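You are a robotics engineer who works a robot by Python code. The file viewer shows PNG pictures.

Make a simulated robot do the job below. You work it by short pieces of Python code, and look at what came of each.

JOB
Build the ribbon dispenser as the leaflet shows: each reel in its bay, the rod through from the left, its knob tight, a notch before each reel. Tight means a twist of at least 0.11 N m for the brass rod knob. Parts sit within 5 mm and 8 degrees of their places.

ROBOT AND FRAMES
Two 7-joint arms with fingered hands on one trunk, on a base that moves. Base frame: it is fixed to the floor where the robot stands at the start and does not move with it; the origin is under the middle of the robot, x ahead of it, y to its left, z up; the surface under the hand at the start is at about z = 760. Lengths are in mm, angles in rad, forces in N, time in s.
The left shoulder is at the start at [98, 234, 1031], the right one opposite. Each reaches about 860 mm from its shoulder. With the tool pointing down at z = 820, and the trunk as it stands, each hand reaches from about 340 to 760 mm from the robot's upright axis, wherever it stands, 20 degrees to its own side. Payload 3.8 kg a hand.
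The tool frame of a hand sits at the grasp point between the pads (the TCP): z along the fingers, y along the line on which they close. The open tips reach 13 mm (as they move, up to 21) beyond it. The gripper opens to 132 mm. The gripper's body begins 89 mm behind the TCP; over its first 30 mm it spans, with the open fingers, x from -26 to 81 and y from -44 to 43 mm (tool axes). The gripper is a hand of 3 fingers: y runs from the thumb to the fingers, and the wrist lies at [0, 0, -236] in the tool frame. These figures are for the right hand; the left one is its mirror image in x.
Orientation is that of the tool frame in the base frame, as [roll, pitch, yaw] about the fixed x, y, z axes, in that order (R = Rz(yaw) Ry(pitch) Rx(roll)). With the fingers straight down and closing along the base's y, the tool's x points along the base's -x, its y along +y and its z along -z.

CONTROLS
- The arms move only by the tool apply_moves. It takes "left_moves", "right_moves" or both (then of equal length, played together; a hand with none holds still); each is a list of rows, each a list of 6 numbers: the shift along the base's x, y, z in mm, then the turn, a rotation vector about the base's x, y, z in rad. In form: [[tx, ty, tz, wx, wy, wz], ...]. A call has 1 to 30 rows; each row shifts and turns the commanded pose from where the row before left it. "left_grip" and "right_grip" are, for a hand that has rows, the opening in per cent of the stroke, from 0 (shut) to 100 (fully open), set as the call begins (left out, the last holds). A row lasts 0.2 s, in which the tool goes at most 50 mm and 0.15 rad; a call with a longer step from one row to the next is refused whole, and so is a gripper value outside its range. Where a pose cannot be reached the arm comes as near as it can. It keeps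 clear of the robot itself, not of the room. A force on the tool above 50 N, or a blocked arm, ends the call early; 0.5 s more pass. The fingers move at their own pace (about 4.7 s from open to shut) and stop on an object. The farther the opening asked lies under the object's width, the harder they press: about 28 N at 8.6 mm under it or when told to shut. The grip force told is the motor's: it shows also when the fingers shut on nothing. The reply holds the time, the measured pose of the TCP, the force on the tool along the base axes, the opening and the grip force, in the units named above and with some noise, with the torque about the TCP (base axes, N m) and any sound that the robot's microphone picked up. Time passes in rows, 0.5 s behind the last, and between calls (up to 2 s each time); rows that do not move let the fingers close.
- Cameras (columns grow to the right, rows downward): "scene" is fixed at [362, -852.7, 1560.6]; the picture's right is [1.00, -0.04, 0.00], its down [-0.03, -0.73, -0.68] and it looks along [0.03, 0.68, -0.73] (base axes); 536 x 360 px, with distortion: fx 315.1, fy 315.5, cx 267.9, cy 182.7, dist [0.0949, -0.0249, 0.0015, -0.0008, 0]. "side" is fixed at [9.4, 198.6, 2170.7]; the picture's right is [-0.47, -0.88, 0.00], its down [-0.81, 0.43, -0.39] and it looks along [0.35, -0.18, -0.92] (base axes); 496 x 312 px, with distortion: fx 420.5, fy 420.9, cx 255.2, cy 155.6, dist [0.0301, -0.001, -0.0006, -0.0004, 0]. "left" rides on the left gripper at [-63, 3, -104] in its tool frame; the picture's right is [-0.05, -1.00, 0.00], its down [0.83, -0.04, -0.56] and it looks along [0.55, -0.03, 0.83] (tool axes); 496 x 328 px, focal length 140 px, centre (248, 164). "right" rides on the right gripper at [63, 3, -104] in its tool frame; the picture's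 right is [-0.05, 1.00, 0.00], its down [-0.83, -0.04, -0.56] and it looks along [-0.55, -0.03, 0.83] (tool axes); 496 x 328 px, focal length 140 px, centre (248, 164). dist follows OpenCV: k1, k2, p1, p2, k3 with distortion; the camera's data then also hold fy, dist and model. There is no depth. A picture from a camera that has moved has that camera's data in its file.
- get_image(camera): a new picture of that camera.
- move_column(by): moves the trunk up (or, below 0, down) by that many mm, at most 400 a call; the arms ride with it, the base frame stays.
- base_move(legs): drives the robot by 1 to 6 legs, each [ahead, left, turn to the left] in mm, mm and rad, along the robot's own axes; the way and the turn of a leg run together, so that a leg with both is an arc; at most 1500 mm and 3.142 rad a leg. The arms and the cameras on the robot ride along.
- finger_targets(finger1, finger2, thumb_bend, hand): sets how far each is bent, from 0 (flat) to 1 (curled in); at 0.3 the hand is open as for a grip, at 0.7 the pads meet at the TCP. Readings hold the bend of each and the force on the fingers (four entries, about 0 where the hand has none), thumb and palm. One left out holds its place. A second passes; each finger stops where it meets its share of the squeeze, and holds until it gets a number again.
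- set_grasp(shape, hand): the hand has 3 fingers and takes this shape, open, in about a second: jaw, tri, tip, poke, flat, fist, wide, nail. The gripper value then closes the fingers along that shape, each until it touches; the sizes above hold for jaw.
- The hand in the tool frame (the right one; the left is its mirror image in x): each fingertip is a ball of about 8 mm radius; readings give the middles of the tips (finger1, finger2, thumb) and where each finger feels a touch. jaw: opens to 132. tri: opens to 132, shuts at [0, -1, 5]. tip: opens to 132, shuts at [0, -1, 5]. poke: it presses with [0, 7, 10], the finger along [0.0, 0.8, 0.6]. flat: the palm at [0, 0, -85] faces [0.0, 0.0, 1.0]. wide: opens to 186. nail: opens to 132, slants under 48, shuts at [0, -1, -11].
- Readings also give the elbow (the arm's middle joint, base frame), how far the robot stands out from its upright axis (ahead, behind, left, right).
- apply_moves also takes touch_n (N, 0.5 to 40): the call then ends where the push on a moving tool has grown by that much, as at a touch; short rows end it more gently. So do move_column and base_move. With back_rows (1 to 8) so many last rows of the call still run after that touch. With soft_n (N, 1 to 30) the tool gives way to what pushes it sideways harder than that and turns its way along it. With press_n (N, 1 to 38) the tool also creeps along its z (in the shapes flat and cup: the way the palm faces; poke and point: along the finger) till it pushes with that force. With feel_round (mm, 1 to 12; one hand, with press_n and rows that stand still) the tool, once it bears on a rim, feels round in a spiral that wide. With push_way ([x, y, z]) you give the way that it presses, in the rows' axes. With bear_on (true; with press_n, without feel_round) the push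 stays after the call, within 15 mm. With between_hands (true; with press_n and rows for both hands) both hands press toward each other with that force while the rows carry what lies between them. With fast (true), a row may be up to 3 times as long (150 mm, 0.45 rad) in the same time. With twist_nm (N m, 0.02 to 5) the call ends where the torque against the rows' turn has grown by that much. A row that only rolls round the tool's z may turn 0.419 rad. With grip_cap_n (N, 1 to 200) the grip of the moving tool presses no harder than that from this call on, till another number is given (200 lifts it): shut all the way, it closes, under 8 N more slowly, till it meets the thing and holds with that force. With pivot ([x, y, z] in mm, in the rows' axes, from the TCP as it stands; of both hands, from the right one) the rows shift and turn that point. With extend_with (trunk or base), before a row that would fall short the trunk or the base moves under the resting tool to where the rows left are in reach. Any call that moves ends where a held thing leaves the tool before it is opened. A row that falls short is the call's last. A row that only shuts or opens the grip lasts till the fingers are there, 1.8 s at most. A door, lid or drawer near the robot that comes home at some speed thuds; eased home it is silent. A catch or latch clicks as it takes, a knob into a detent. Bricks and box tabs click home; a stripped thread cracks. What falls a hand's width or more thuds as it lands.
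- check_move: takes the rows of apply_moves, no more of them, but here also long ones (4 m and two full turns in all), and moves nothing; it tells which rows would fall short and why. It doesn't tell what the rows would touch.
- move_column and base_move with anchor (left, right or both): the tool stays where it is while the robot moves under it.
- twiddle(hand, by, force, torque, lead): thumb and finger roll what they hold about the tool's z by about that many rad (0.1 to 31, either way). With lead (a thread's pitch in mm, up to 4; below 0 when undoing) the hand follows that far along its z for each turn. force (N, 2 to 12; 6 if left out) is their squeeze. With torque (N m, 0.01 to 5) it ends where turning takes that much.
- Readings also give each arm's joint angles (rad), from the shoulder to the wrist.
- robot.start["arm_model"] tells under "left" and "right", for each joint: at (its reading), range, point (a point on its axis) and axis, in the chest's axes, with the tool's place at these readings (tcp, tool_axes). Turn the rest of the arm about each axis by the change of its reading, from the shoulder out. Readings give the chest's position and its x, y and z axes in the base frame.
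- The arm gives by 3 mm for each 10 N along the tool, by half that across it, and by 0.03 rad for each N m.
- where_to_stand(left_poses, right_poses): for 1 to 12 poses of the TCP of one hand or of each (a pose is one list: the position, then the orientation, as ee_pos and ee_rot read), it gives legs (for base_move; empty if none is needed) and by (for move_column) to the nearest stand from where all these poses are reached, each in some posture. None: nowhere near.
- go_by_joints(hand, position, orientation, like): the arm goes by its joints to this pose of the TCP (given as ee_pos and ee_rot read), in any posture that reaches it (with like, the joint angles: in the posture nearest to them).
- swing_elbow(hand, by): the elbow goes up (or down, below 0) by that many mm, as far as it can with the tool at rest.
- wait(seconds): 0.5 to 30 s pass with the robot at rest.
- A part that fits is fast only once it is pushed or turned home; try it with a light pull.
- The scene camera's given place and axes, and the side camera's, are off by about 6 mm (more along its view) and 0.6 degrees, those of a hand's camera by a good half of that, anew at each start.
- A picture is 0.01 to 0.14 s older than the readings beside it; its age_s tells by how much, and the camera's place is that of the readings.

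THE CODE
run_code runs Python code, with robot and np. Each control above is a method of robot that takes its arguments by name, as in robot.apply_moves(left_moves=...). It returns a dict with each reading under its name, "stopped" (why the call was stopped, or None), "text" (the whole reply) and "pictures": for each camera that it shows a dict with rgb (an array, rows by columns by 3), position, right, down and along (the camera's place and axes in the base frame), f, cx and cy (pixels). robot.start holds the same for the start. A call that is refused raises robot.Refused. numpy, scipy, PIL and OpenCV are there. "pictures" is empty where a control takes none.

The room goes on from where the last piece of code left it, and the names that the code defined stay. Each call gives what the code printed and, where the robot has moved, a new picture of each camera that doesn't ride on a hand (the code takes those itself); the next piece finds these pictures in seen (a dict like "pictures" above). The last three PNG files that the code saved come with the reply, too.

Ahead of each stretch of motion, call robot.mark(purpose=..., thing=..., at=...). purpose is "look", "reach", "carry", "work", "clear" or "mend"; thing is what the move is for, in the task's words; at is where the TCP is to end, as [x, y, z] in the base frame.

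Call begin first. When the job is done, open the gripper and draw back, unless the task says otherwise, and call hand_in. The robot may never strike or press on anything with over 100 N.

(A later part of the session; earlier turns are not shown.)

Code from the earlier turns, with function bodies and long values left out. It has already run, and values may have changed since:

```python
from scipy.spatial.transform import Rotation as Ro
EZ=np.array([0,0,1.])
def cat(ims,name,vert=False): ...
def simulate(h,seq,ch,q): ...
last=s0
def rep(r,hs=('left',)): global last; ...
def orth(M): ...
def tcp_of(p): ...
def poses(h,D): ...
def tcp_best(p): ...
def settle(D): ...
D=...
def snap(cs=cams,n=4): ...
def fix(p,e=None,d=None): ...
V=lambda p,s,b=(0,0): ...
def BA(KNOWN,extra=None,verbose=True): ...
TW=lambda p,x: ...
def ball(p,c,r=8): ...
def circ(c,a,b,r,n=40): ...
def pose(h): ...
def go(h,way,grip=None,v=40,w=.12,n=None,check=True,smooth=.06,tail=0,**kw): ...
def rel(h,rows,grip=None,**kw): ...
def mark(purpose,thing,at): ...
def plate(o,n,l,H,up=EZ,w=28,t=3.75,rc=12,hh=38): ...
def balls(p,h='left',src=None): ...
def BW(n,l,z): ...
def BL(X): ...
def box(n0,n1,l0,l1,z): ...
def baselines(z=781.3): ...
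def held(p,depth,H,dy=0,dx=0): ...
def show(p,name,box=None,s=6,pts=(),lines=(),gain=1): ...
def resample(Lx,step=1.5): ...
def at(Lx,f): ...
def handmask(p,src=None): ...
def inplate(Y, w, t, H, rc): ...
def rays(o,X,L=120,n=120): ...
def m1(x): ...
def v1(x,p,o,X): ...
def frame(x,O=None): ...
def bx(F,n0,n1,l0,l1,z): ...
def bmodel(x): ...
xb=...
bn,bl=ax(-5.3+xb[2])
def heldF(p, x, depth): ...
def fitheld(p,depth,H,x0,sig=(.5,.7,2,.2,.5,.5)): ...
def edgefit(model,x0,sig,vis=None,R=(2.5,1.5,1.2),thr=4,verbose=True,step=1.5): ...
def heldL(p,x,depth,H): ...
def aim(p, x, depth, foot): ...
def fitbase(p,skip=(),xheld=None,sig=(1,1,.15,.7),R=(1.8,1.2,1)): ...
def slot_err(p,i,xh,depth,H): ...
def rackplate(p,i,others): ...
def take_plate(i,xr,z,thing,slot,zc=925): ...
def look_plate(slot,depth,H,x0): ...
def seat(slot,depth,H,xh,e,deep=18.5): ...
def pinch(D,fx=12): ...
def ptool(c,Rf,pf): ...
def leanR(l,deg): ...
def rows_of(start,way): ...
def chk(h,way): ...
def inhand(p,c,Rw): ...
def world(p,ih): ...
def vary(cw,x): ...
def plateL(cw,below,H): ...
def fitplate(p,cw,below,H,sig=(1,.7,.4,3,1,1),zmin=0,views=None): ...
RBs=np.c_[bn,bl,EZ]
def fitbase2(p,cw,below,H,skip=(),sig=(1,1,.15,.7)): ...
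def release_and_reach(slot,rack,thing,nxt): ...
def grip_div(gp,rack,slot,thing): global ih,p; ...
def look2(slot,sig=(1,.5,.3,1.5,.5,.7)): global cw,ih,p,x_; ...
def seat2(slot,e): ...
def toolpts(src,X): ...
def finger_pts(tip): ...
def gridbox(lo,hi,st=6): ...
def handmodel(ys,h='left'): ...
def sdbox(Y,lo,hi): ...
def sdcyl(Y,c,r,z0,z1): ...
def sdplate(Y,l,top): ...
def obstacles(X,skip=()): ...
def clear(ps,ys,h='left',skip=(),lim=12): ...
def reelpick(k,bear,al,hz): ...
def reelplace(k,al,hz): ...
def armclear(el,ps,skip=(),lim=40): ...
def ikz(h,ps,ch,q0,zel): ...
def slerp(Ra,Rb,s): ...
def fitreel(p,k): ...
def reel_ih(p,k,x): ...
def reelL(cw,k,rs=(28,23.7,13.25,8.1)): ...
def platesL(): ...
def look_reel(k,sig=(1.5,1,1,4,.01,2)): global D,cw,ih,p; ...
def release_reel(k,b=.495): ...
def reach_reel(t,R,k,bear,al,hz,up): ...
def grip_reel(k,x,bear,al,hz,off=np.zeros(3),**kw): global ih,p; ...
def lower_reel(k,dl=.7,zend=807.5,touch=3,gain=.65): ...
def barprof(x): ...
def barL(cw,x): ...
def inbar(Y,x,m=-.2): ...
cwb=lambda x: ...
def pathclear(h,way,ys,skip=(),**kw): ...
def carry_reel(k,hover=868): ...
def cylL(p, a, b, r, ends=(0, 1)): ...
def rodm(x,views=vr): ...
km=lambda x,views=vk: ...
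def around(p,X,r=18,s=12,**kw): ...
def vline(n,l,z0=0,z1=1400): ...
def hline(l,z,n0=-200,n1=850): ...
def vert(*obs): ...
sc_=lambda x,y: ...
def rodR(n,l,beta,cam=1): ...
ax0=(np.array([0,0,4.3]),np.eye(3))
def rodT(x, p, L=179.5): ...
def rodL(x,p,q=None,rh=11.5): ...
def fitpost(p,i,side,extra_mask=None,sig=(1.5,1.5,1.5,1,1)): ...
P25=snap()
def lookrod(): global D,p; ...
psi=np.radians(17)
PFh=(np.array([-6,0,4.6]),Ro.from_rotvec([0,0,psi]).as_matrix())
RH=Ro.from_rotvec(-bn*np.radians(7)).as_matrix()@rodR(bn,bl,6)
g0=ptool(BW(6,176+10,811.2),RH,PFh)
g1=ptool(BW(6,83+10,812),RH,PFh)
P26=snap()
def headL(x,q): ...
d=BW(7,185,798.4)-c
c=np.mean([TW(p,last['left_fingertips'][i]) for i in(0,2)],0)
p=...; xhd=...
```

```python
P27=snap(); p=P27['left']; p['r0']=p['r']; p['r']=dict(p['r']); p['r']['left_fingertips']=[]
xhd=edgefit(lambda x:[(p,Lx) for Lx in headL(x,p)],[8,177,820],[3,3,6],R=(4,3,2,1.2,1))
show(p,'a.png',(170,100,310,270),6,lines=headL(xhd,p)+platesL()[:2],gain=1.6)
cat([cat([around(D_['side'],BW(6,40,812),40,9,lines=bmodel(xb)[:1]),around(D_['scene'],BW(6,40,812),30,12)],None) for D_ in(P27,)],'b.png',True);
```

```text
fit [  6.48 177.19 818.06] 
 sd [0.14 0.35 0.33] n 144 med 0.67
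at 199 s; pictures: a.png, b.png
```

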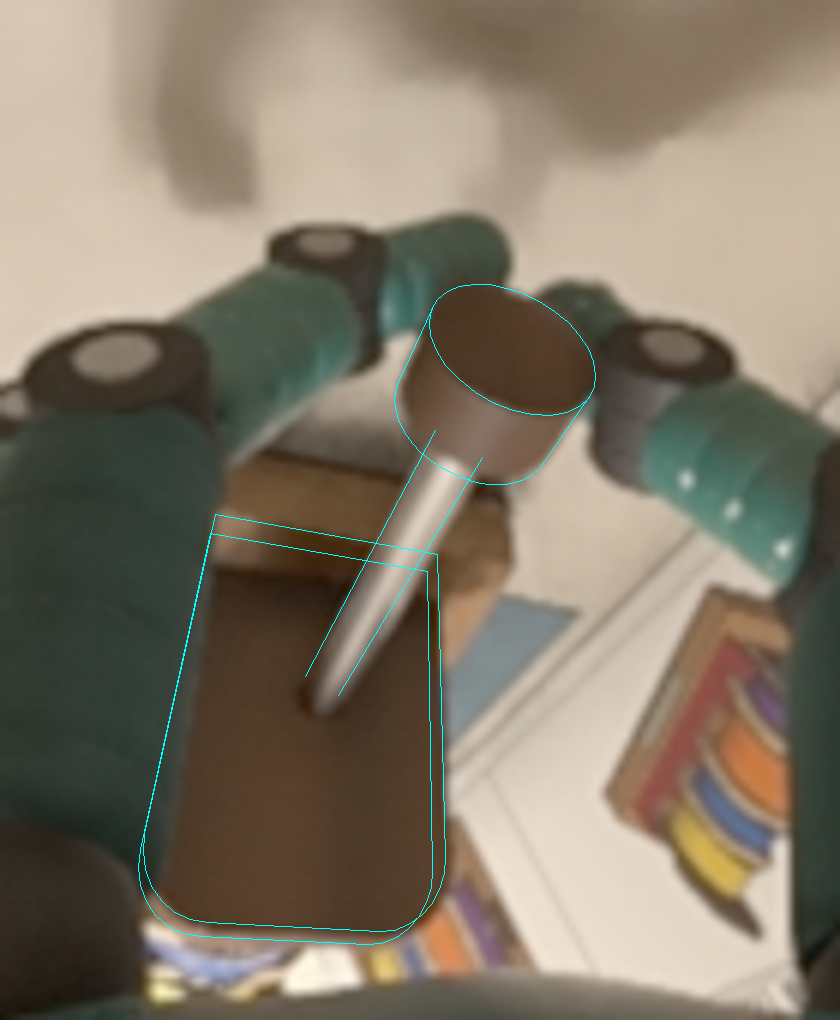

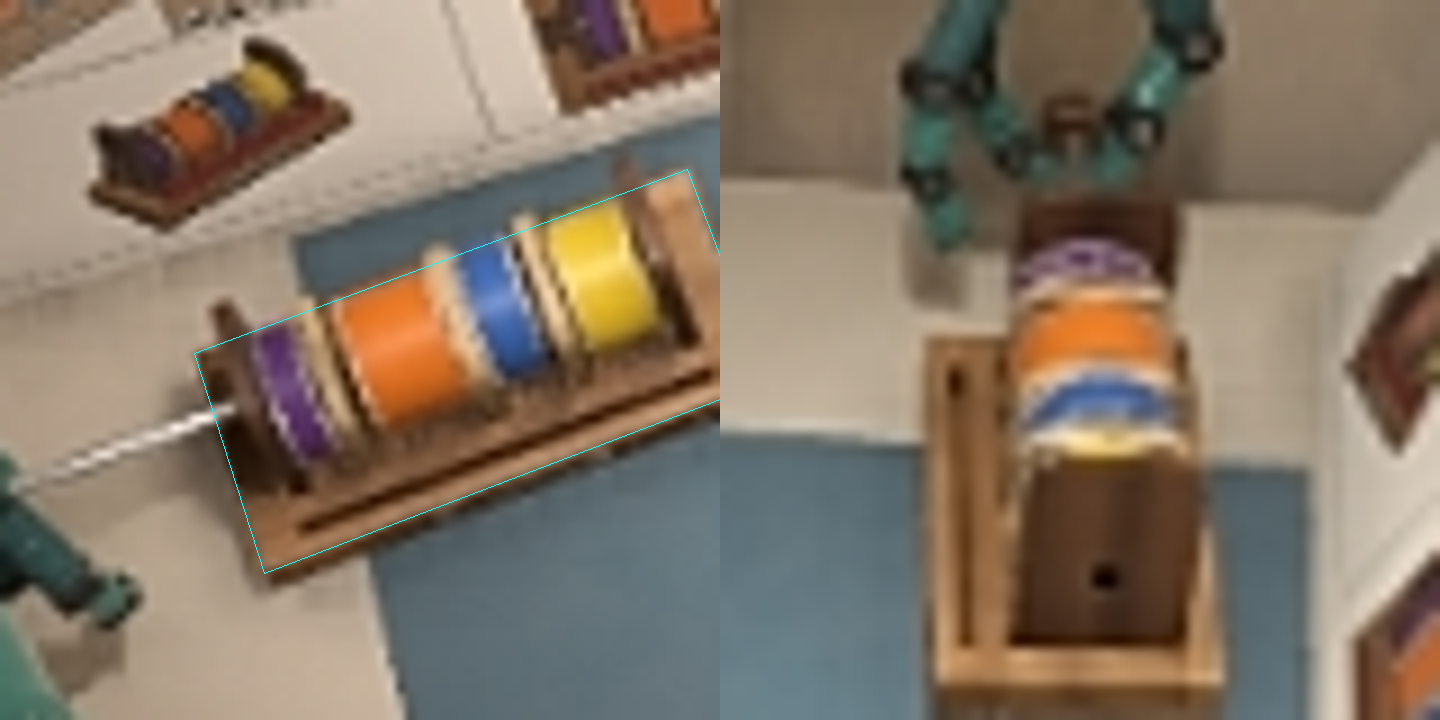

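```python
RS=Ro.from_rotvec(-bn*np.radians(6)).as_matrix()@rodR(bn,bl,6); g=ptool(BW(6.8,152.5,802.3),RS,ax0); mark('mend','rod',g[0])
rel('left',[[0,0,0]],grip=26)
go('left',[g],v=10)
P28=snap(); p=P28['left']
def headL2(x,q): A_=BW(x[0],x[1],x[2]); B_=BW(x[3],83,x[4]); d=(B_-A_)/np.linalg.norm(B_-A_); return cylL(q,A_+6*d,B_-3*d,3.9,())+cylL(q,A_-14.2*d,A_,11.5)
x5=edgefit(lambda x:[(p,Lx) for Lx in headL2(x,p)],[7,176.5,799.6,6,810.5],[2,3,5,1.5,1.5],R=(4,3,2,1.2,1))
def shaft_in_tool(p,x):
    A_=p['R'].T@(BW(x[0],x[1],x[2])-p['tcp']);B_=p['R'].T@(BW(x[3],83,x[4])-p['tcp']); d=(B_-A_)/(B_-A_)[0]; return A_-A_[0]*d,d,A_[0]
print(shaft_in_tool(p,x5))
show(p,'a.png',(170,70,310,240),6,lines=headL2(x5,p)+platesL()[:2],gain=1.6)
cat([around(P28['side'],BW(6,40,812),40,9,lines=bmodel(xb)[:1]),around(P28['scene'],BW(6,100,812),30,12,lines=headL2(x5,P28['scene']))],'b.png');
```

```text
t 200.1 stopped: None
   left_mean force : [-0.12, 0.14, -0.14]
   right_mean force : [-0.1, 0.22, 0.07]
   left joints allow a turn about the tool's z of : [2.967, -2.967]
   stops so far : 1
   left NL [534.  515.8 803.4] xyz [613.3, 418.4, 803.4] rot [-3.08, -0.148, -1.369] F [0.2, -0.2, 1.3] M [-0.01, 0.02, -0.01] w 33.9 g 0.0
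     tips [[-11.3, 26.6, 4.7], [12.1, 25.4, 5.6], [-1.1, -26.4, 4.1]] ff [0.1, 0.1, 0.1, 0.0, 0.0, 0.1] bend [0.59, 0.6, 0.6] q [1.957, 1.895, -1.805, 1.204, -1.016, 1.251, -0.033] elbow [ 246.   412.8 1102.7]
t 201.5 stopped: None
   left joints allow a turn about the tool's z of : [2.793, -3.142]
   stops so far : 1
   left NL [533.5 488.1 808.6] xyz [608.1, 391.2, 808.6] rot [-3.033, -0.103, -1.666] F [0.1, 0.4, -0.2] M [0.01, 0.0, -0.02] w 33.8 g 0.0
     tips [[-11.8, 25.7, 5.3], [12.1, 25.4, 5.6], [-1.1, -26.4, 4.1]] ff [0.0, 0.0, 0.0, 0.0, 0.2, 0.0] bend [0.6, 0.6, 0.6] q [1.962, 1.939, -1.756, 1.361, -1.105, 1.229, -0.194] elbow [ 231.6  415.6 1107.9]
fit [  7.1  176.93 801.33   0.76 809.43] 
 sd [0.12 0.24 0.58 0.31 1.18] n 110 med 0.71
(array([0.   , 1.633, 4.761]), array([1.   , 0.069, 0.009]), np.float64(-25.676805008903546))
at 201 s; pictures: scene, side, a.png, b.png
```

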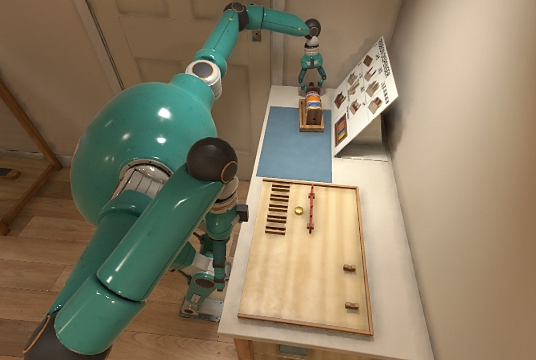

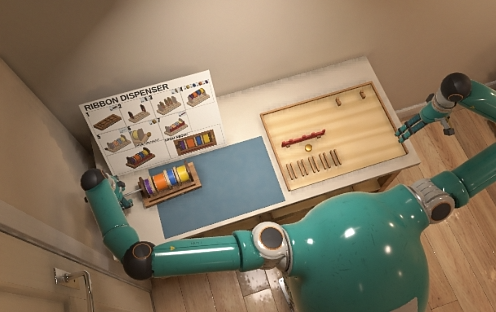

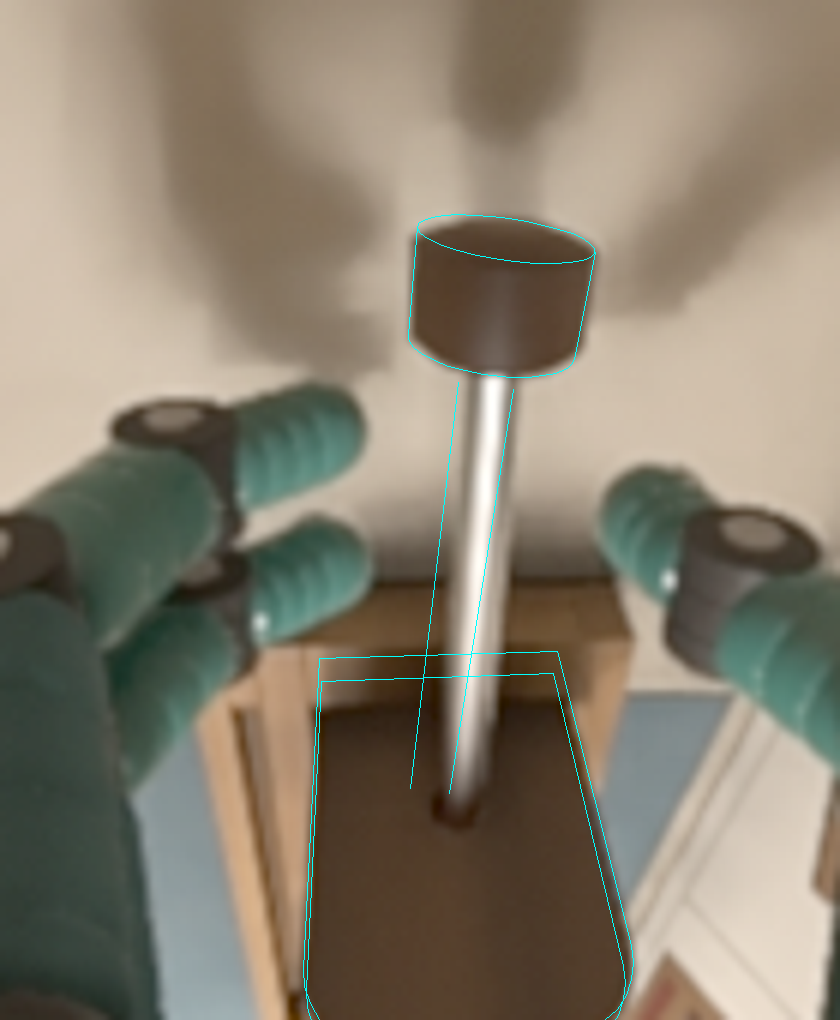

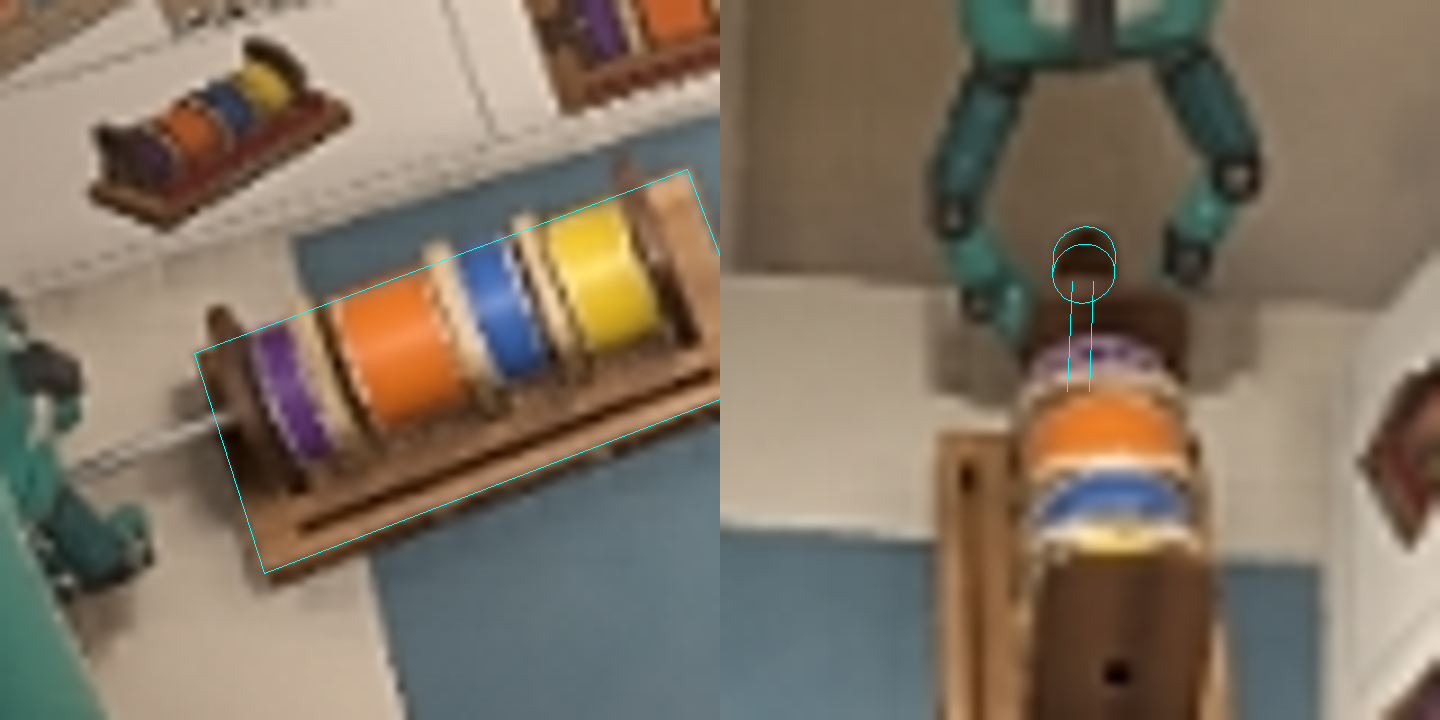

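```python
rel('left',[[0,0,0]],grip=0)
P29=snap(['left']); p=P29['left']
x5=edgefit(lambda x:[(p,Lx) for Lx in headL2(x,p)],[7,176.9,801.3,7,810.5],[1,2,3,.7,.5],R=(1.5,1,1)); print(shaft_in_tool(p,x5))
show(p,'a.png',(170,70,310,240),6,lines=headL2(x5,p),gain=1.6);
```

```text
t 203.4 stopped: None
   left_mean force : [0.01, 0.03, 0.0]
   right_mean force : [-0.02, -0.03, 0.05]
   left joints allow a turn about the tool's z of : [2.793, -3.142]
   stops so far : 1
   left NL [533.9 488.1 808.2] xyz [608.5, 391.2, 808.2] rot [-3.034, -0.105, -1.664] F [0.1, 0.3, 0.1] M [0.0, 0.01, 0.0] w 1.3 g 0.1
     tips [[-12.2, 3.7, 1.8], [11.4, 3.8, 2.2], [-0.5, 0.1, -1.2]] ff [0.1, 0.0, 0.0, 0.0, 0.0, 0.1] bend [0.72, 0.72, 0.76] q [1.962, 1.937, -1.756, 1.36, -1.103, 1.229, -0.194] elbow [ 230.9  415.1 1104.6]
fit [  5.3  178.05 803.     6.38 810.5 ] 
 sd [0.2  0.67 1.03 0.14 0.5 ] n 50 med 0.24
(array([0.   , 1.662, 2.846]), array([ 1.   , -0.008,  0.026]), np.float64(-26.726546175950702))
at 204 s; pictures: scene, side, a.png
```

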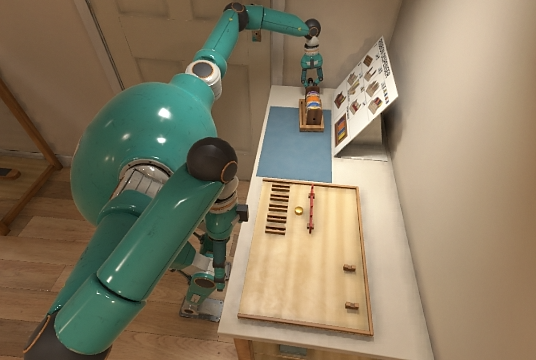

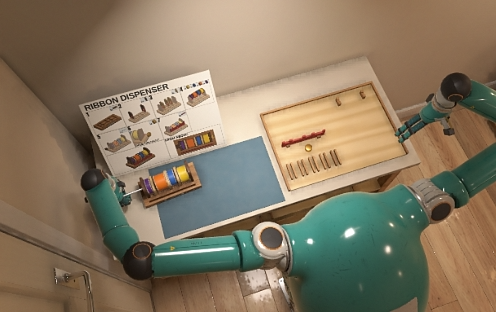

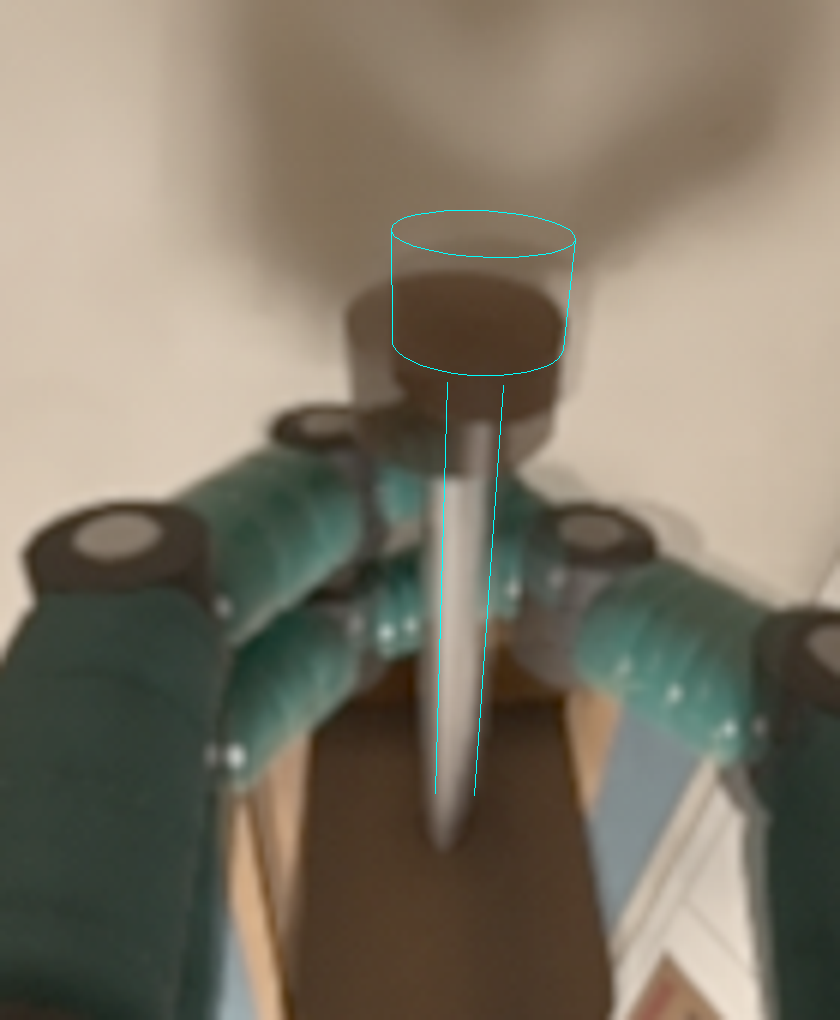

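```python
rep(robot.wait(seconds=.5))
P30=snap(); p=P30['left']; p['r0']=p['r']; p['r']=dict(p['r']); p['r']['left_fingertips']=[]
x5=edgefit(lambda x:[(p,Lx) for Lx in headL2(x,p)],[2,177,820,5,815],[3,3,6,2,3],R=(4,3,2,1,1)); print(shaft_in_tool(p,x5))
show(p,'a.png',(170,70,310,270),5,lines=headL2(x5,p)+platesL()[:2],gain=1.6)
cat([around(P30['side'],BW(6,40,812),40,9,lines=bmodel(xb)[:1]),around(P30['scene'],BW(6,100,812),30,12,lines=headL2(x5,P30['scene']))],'b.png');
```

```text
t 204.5 stopped: None
   left_mean force : [-0.1, -0.34, -0.02]
   right_mean force : [-0.05, -0.11, -0.08]
   stops so far : 1
   left NL [536.  488.5 807.2] xyz [610.6, 391.2, 807.2] rot [-3.034, -0.105, -1.664] F [-0.5, -0.3, 0.8] M [0.02, 0.0, -0.02] w 0.1 g 12.5
     tips [[-12.3, 4.1, 3.0], [12.4, 3.8, 4.4], [-0.6, -1.1, 0.5]] ff [0.0, 0.0, 0.1, 0.0, 0.0, 0.0] bend [0.72, 0.72, 0.72] q [1.962, 1.937, -1.756, 1.36, -1.103, 1.227, -0.194] elbow [ 230.9  415.1 1104.6]
fit [  2.08 176.66 821.29   8.89 815.23] 
 sd [0.06 0.16 0.37 0.17 1.32] n 128 med 0.51
(array([  0.   ,   2.785, -13.026]), array([ 1.   , -0.054,  0.176]), np.float64(-23.18148846954262))
at 204 s; pictures: scene, side, a.png, b.png
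```

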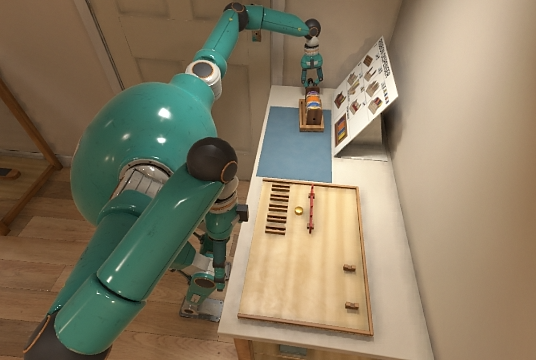

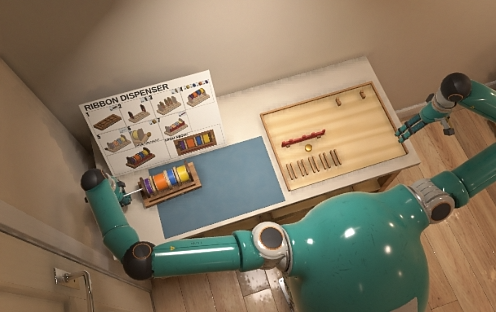

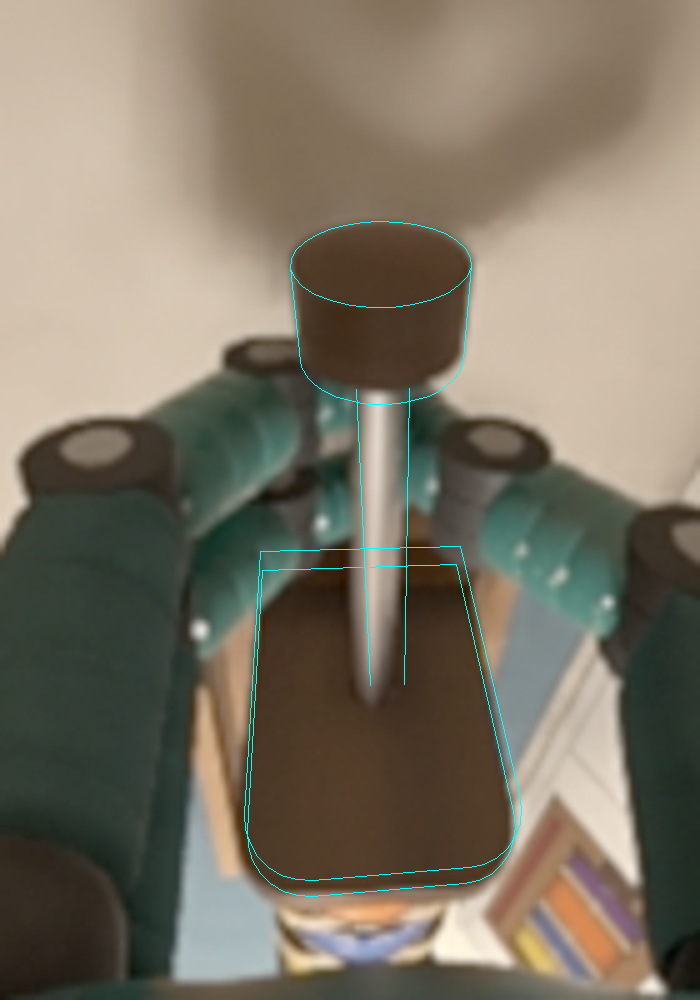

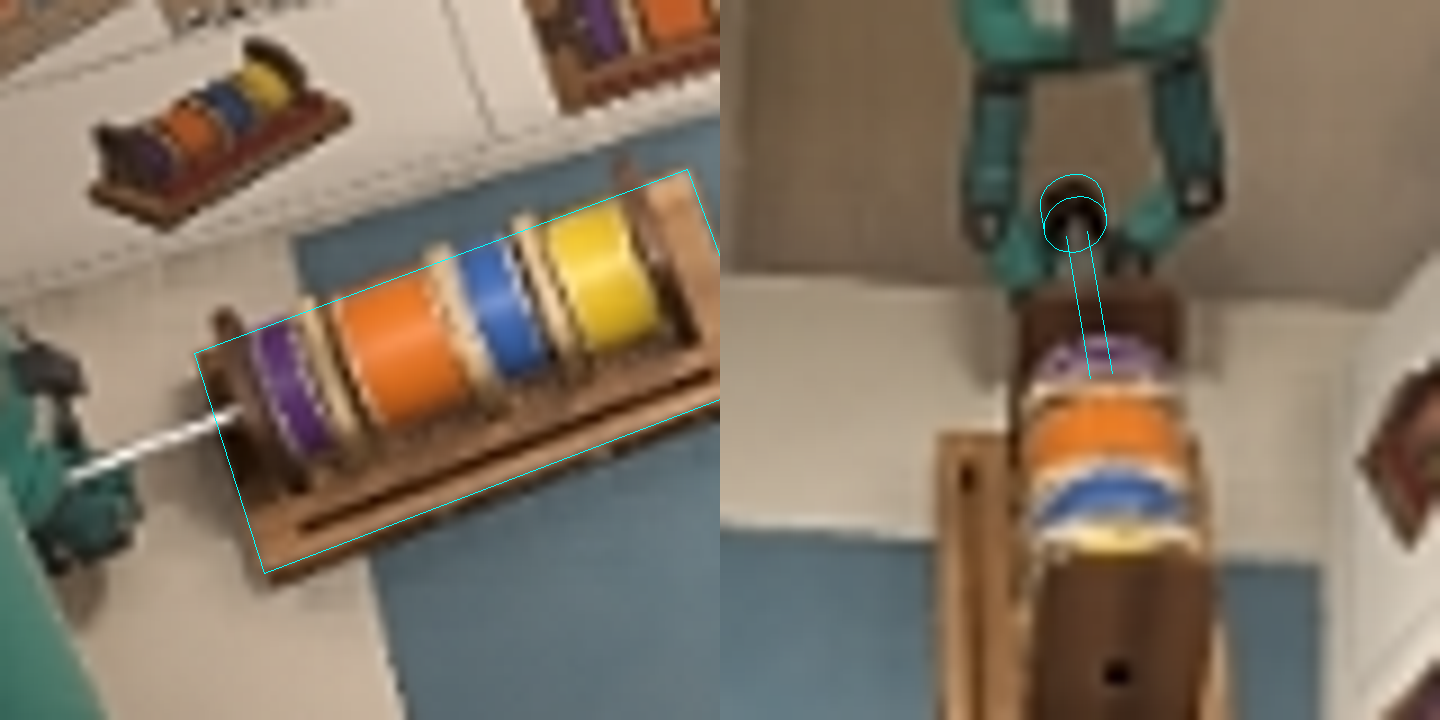

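```python
RU=rodR(bn,bl,3); mark('mend','rod head',BW(4,184,797))
rel('left',[[0,0,0]],grip=24)
go('left',[(BW(3.5,183.8,797),RU)],v=10)
def lookhead(x0,sig=(3,2,6,1,2),R=(4,3,2,1,1)):
    global p,D,x5
    D=snap(); p=D['left']; p['r']=dict(p['r']); p['r']['left_fingertips']=[]
    xx=edgefit(lambda x:[(p,Lx) for Lx in headL2(np.r_[x,x0[3:]],p)[2:]],x0[:3],sig[:3],R=R); x5=np.r_[xx,x0[3:]]
    print('tcp',BL(p['tcp']),'head middle in tool',p['R'].T@(BW(xx[0],xx[1]+7,xx[2])-p['tcp']))
    cat([show(p,None,(170,90,310,260),5,lines=headL2(x5,p)[2:]+platesL()[:2],gain=1.6),cat([around(D['side'],BW(6,20,812),42,6,lines=bmodel(xb)[:1]),around(D['scene'],BW(6,50,812),30,8)],None,True)],'a.png')
lookhead(np.array([2,176.7,821,5,815]))
```

```text
t 205.4 stopped: None
   left_mean force : [-0.28, -0.15, -0.43]
   right_mean force : [-0.13, 0.03, -0.12]
   left joints allow a turn about the tool's z of : [2.793, -3.142]
   stops so far : 1
   left NL [536.  488.4 807.6] xyz [610.6, 391.1, 807.6] rot [-3.034, -0.105, -1.664] F [-0.5, -0.5, -0.1] M [0.0, 0.0, 0.0] w 30.4 g 0.0
     tips [[-11.7, 22.7, 5.6], [11.8, 24.0, 5.2], [0.1, -24.8, 4.0]] ff [0.0, 0.1, 0.0, 0.0, 0.0, 0.0] bend [0.61, 0.6, 0.61] q [1.962, 1.937, -1.756, 1.36, -1.103, 1.229, -0.194] elbow [ 230.9  415.1 1104.6]
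t 206.9 stopped: None
   left joints allow a turn about the tool's z of : [2.793, -3.142]
   stops so far : 1
   left NL [527.8 519.  797.5] xyz [607.7, 422.7, 797.5] rot [-3.09, -0.003, -1.669] F [0.0, -0.3, -0.3] M [-0.01, 0.0, 0.02] w 30.4 g 0.1
     tips [[-12.5, 24.5, 5.1], [11.8, 24.0, 5.2], [0.1, -24.8, 4.0]] ff [0.0, 0.0, 0.0, 0.0, 0.1, 0.1] bend [0.6, 0.6, 0.61] q [1.927, 1.895, -1.758, 1.29, -1.189, 1.244, -0.211] elbow [ 245.1  412.9 1102.9]
fit [  0.15 180.19 821.23] 
 sd [0.09 0.33 0.4 ] n 35 med 0.58
tcp [  2.37 183.96 797.25] head middle in tool [ -3.18    0.991 -24.063]
at 207 s; pictures: scene, side, a.png
```

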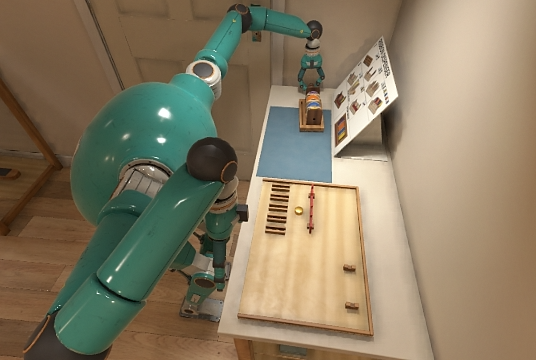

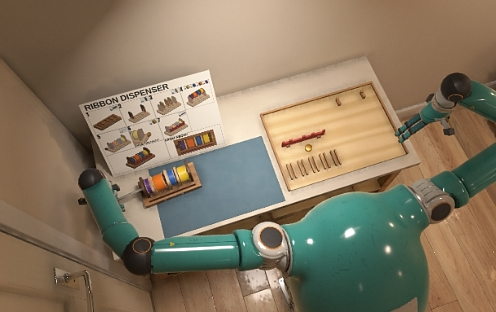

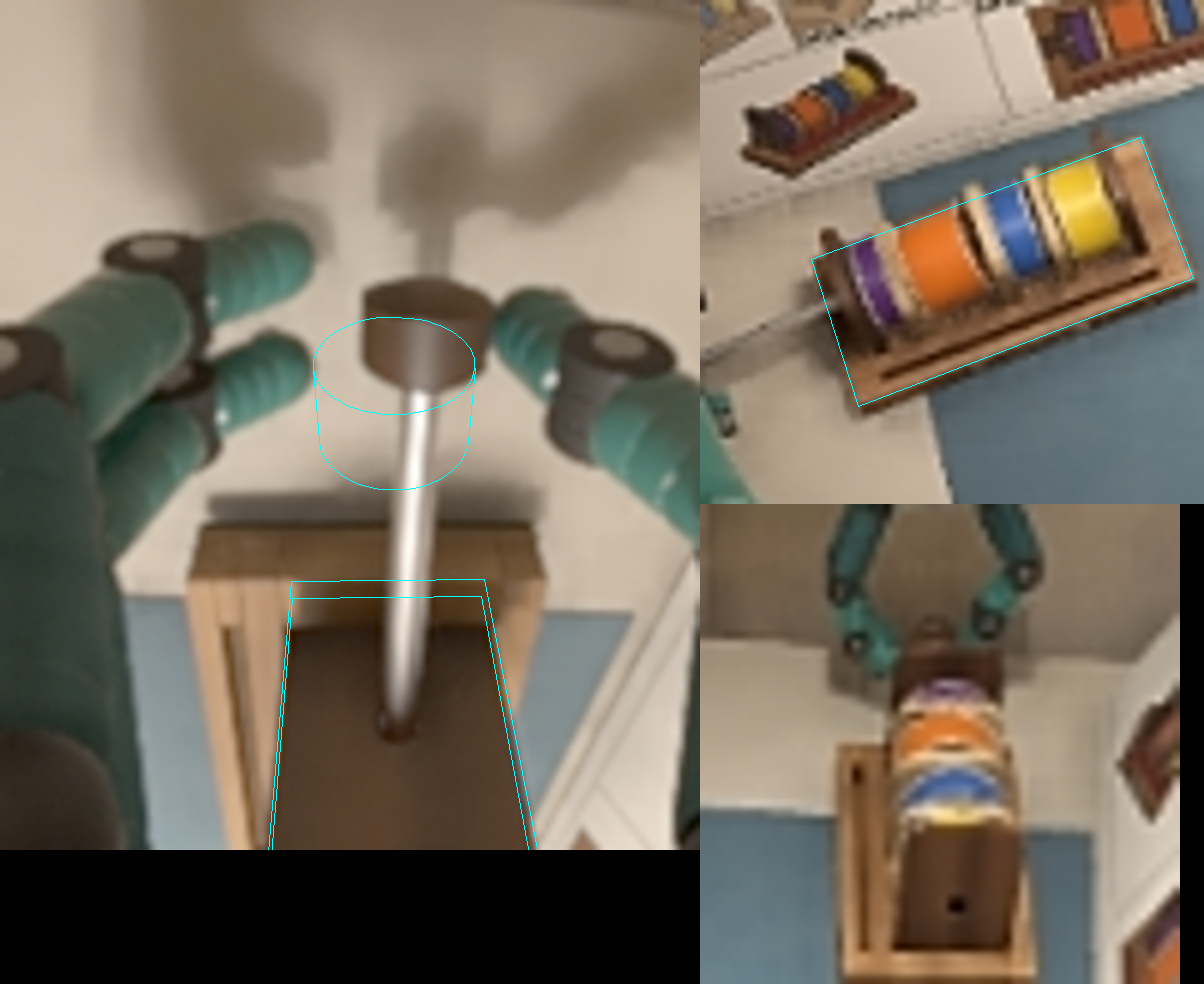

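```python
lookhead(np.array([7,178,798,6,810.5]))
cat([around(D_['side'],BW(6,20,812),34,11) for D_ in(P25,D)],'b.png');
```

```text
fit [  6.84 176.66 797.66] 
 sd [0.08 0.23 0.38] n 67 med 0.34
tcp [  2.37 183.96 797.25] head middle in tool [ 0.285 -4.483 -0.176]
at 207 s; pictures: a.png, b.png
```

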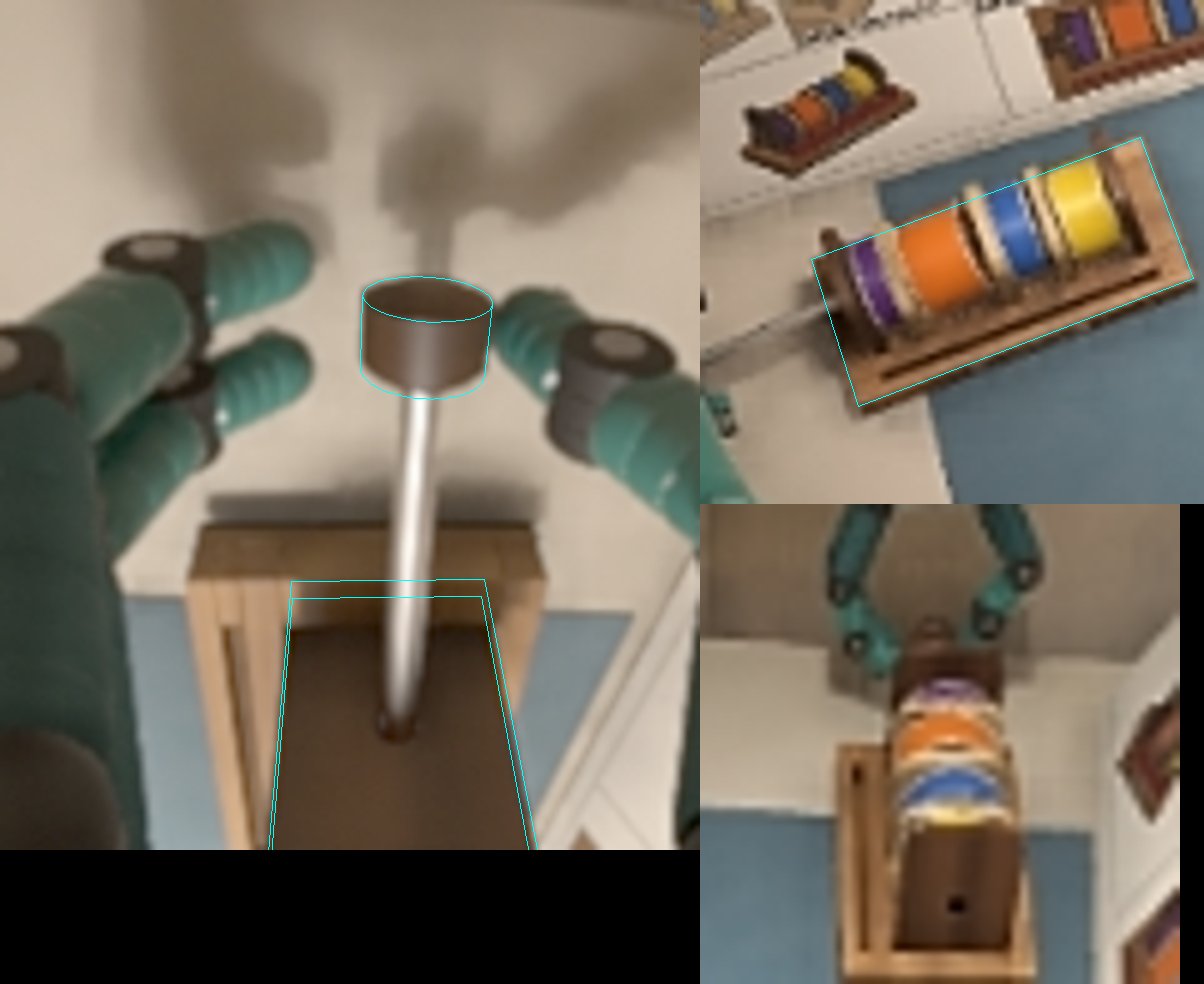

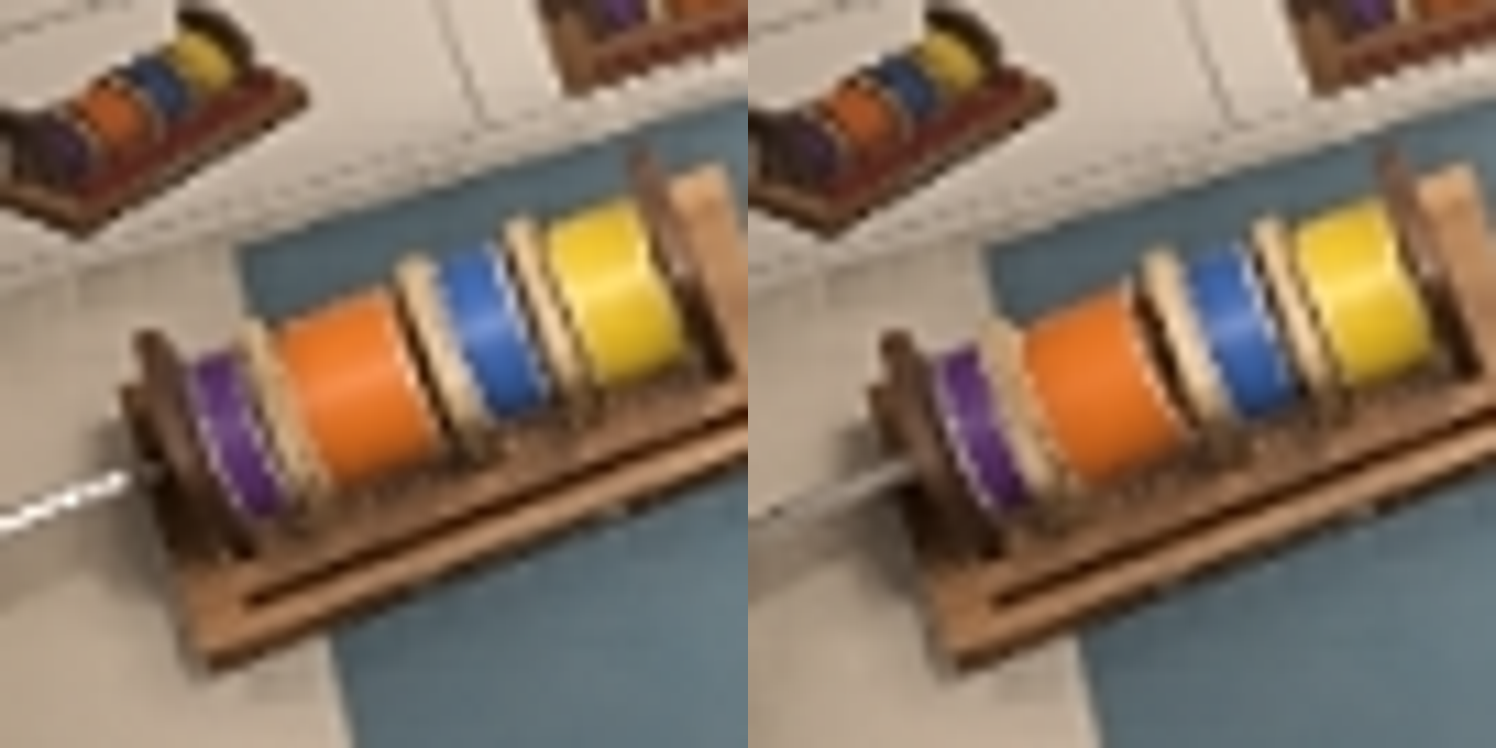

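```python
d=4*bn-5*EZ
rel('left',[d*.5,d*.5,[0,0,0],[0,0,0]],grip=7)
lookhead(np.array([6.5,176.7,802,6,810.5]))
```

```text
t 208.2 stopped: None
   left_mean force : [0.41, 0.23, 0.33]
   left_touch : [[-6.5, 12.6, -6.7], None, [-0.1, -3.4, -10.5]]
   right_mean force : [-0.24, 0.01, 0.2]
   left joints allow a turn about the tool's z of : [2.793, -3.142]
   stops so far : 1
   left NL [532.8 519.3 791.3] xyz [612.7, 422.1, 791.3] rot [-3.09, -0.003, -1.669] F [-0.4, 0.6, -0.6] M [0.02, -0.03, 0.02] w 7.9 g 3.6
     tips [[-12.2, 6.5, 3.4], [11.6, 7.7, 2.7], [-0.3, -6.1, 0.7]] ff [0.3, 0.2, 0.1, 0.0, 0.2, 0.1] bend [0.71, 0.71, 0.69] q [1.916, 1.876, -1.761, 1.274, -1.18, 1.23, -0.213] elbow [ 251.6  412.3 1101.8]
fit [  6.03 175.78 804.72] 
 sd [0.18 0.45 0.71] n 41 med 0.35
tcp [  7.09 183.22 791.13] head middle in tool [  0.455   0.361 -13.619]
at 208 s; pictures: scene, side, a.png
```

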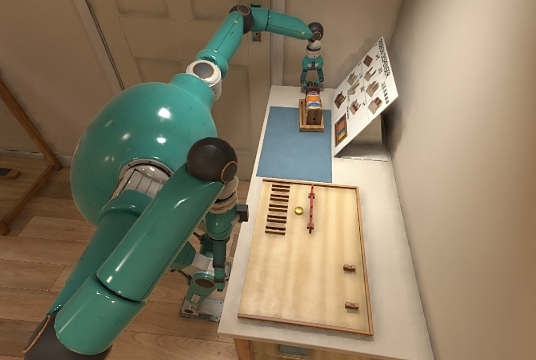

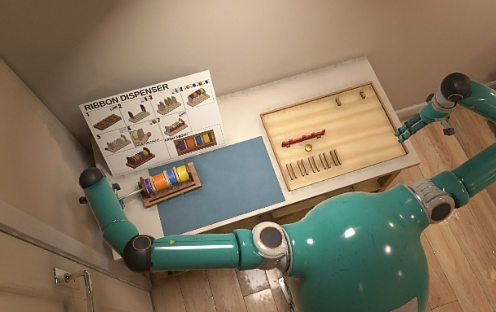

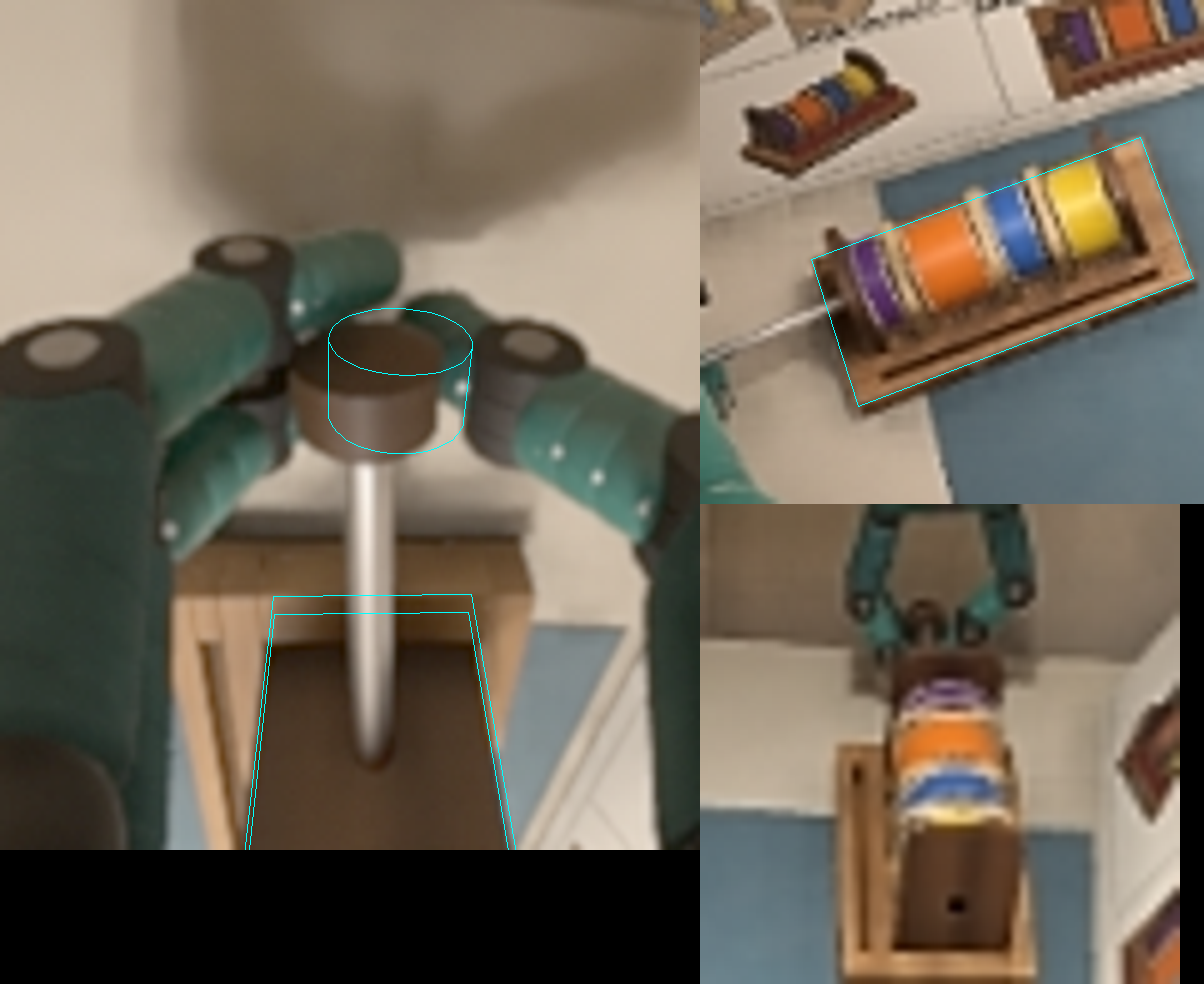

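```python
lookhead(np.array([1,176.7,808.5,5,811.5]))
```

```text
fit [  1.58 173.38 804.77] 
 sd [0.1  0.3  0.34] n 59 med 0.56
tcp [  7.09 183.22 791.13] head middle in tool [  2.871   4.785 -13.898]
at 208 s; pictures: a.png
```

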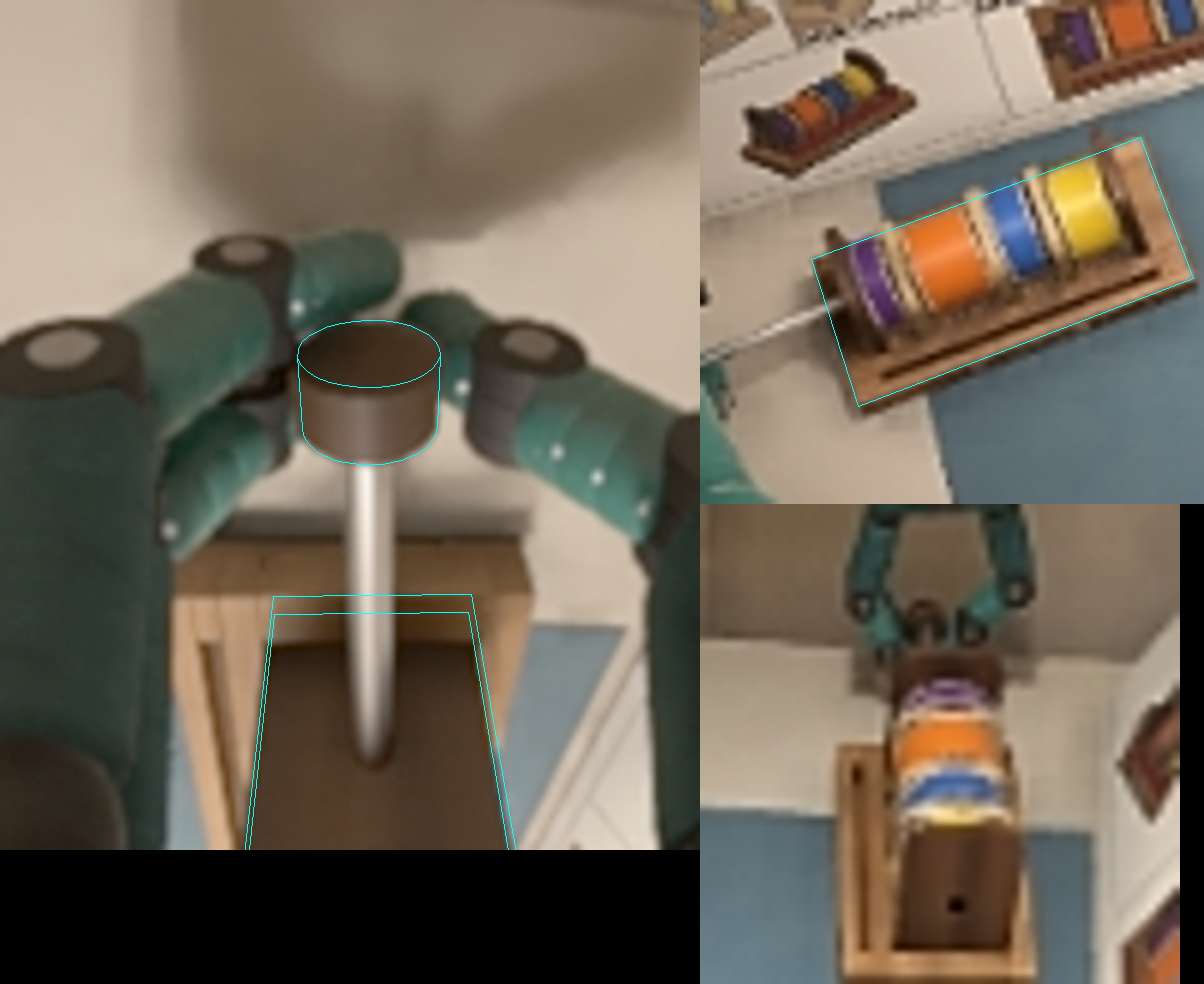

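```python
mark('work','rod',BW(12,118,796))
d=5*bn+4.3*EZ
rel('left',[d*.5,d*.5-bl*1]+[-bl*3]*10,touch_n=2)
lookhead(np.array([6,145,810.5,6,811]),sig=(3,4,4))
```

```text
t 210.8 stopped: stopped in row 12 (left hand): the held thing left the tool; the commanded pose is now the measured one
   left joints allow a turn about the tool's z of : [2.793, -2.967]
   stops so far : 1
   stopped in row 12 (left hand) : the held thing left the tool; the commanded pose is now the measured one
   left NL [538.9 490.5 796.3] xyz [613.8, 392.7, 796.3] rot [-3.09, -0.003, -1.669] F [0.8, -1.0, 0.2] M [0.0, 0.0, -0.03] w 7.9 g 0.0
     tips [[-11.2, 13.3, 5.7], [12.2, 12.9, 5.4], [0.4, -13.5, 3.9]] ff [0.1, 0.0, 0.0, 0.0, 0.0, 0.0] bend [0.67, 0.67, 0.68] q [1.93, 1.892, -1.724, 1.377, -1.229, 1.244, -0.106] elbow [ 246.4  412.9 1101.4]
fit [  3.2  139.95 804.94] 
 sd [0.1  0.31 0.39] n 49 med 0.58
tcp [ 10.95 154.68 796.63] head middle in tool [ 7.764  7.288 -8.68 ]
at 211 s; pictures: scene, side, a.png
```

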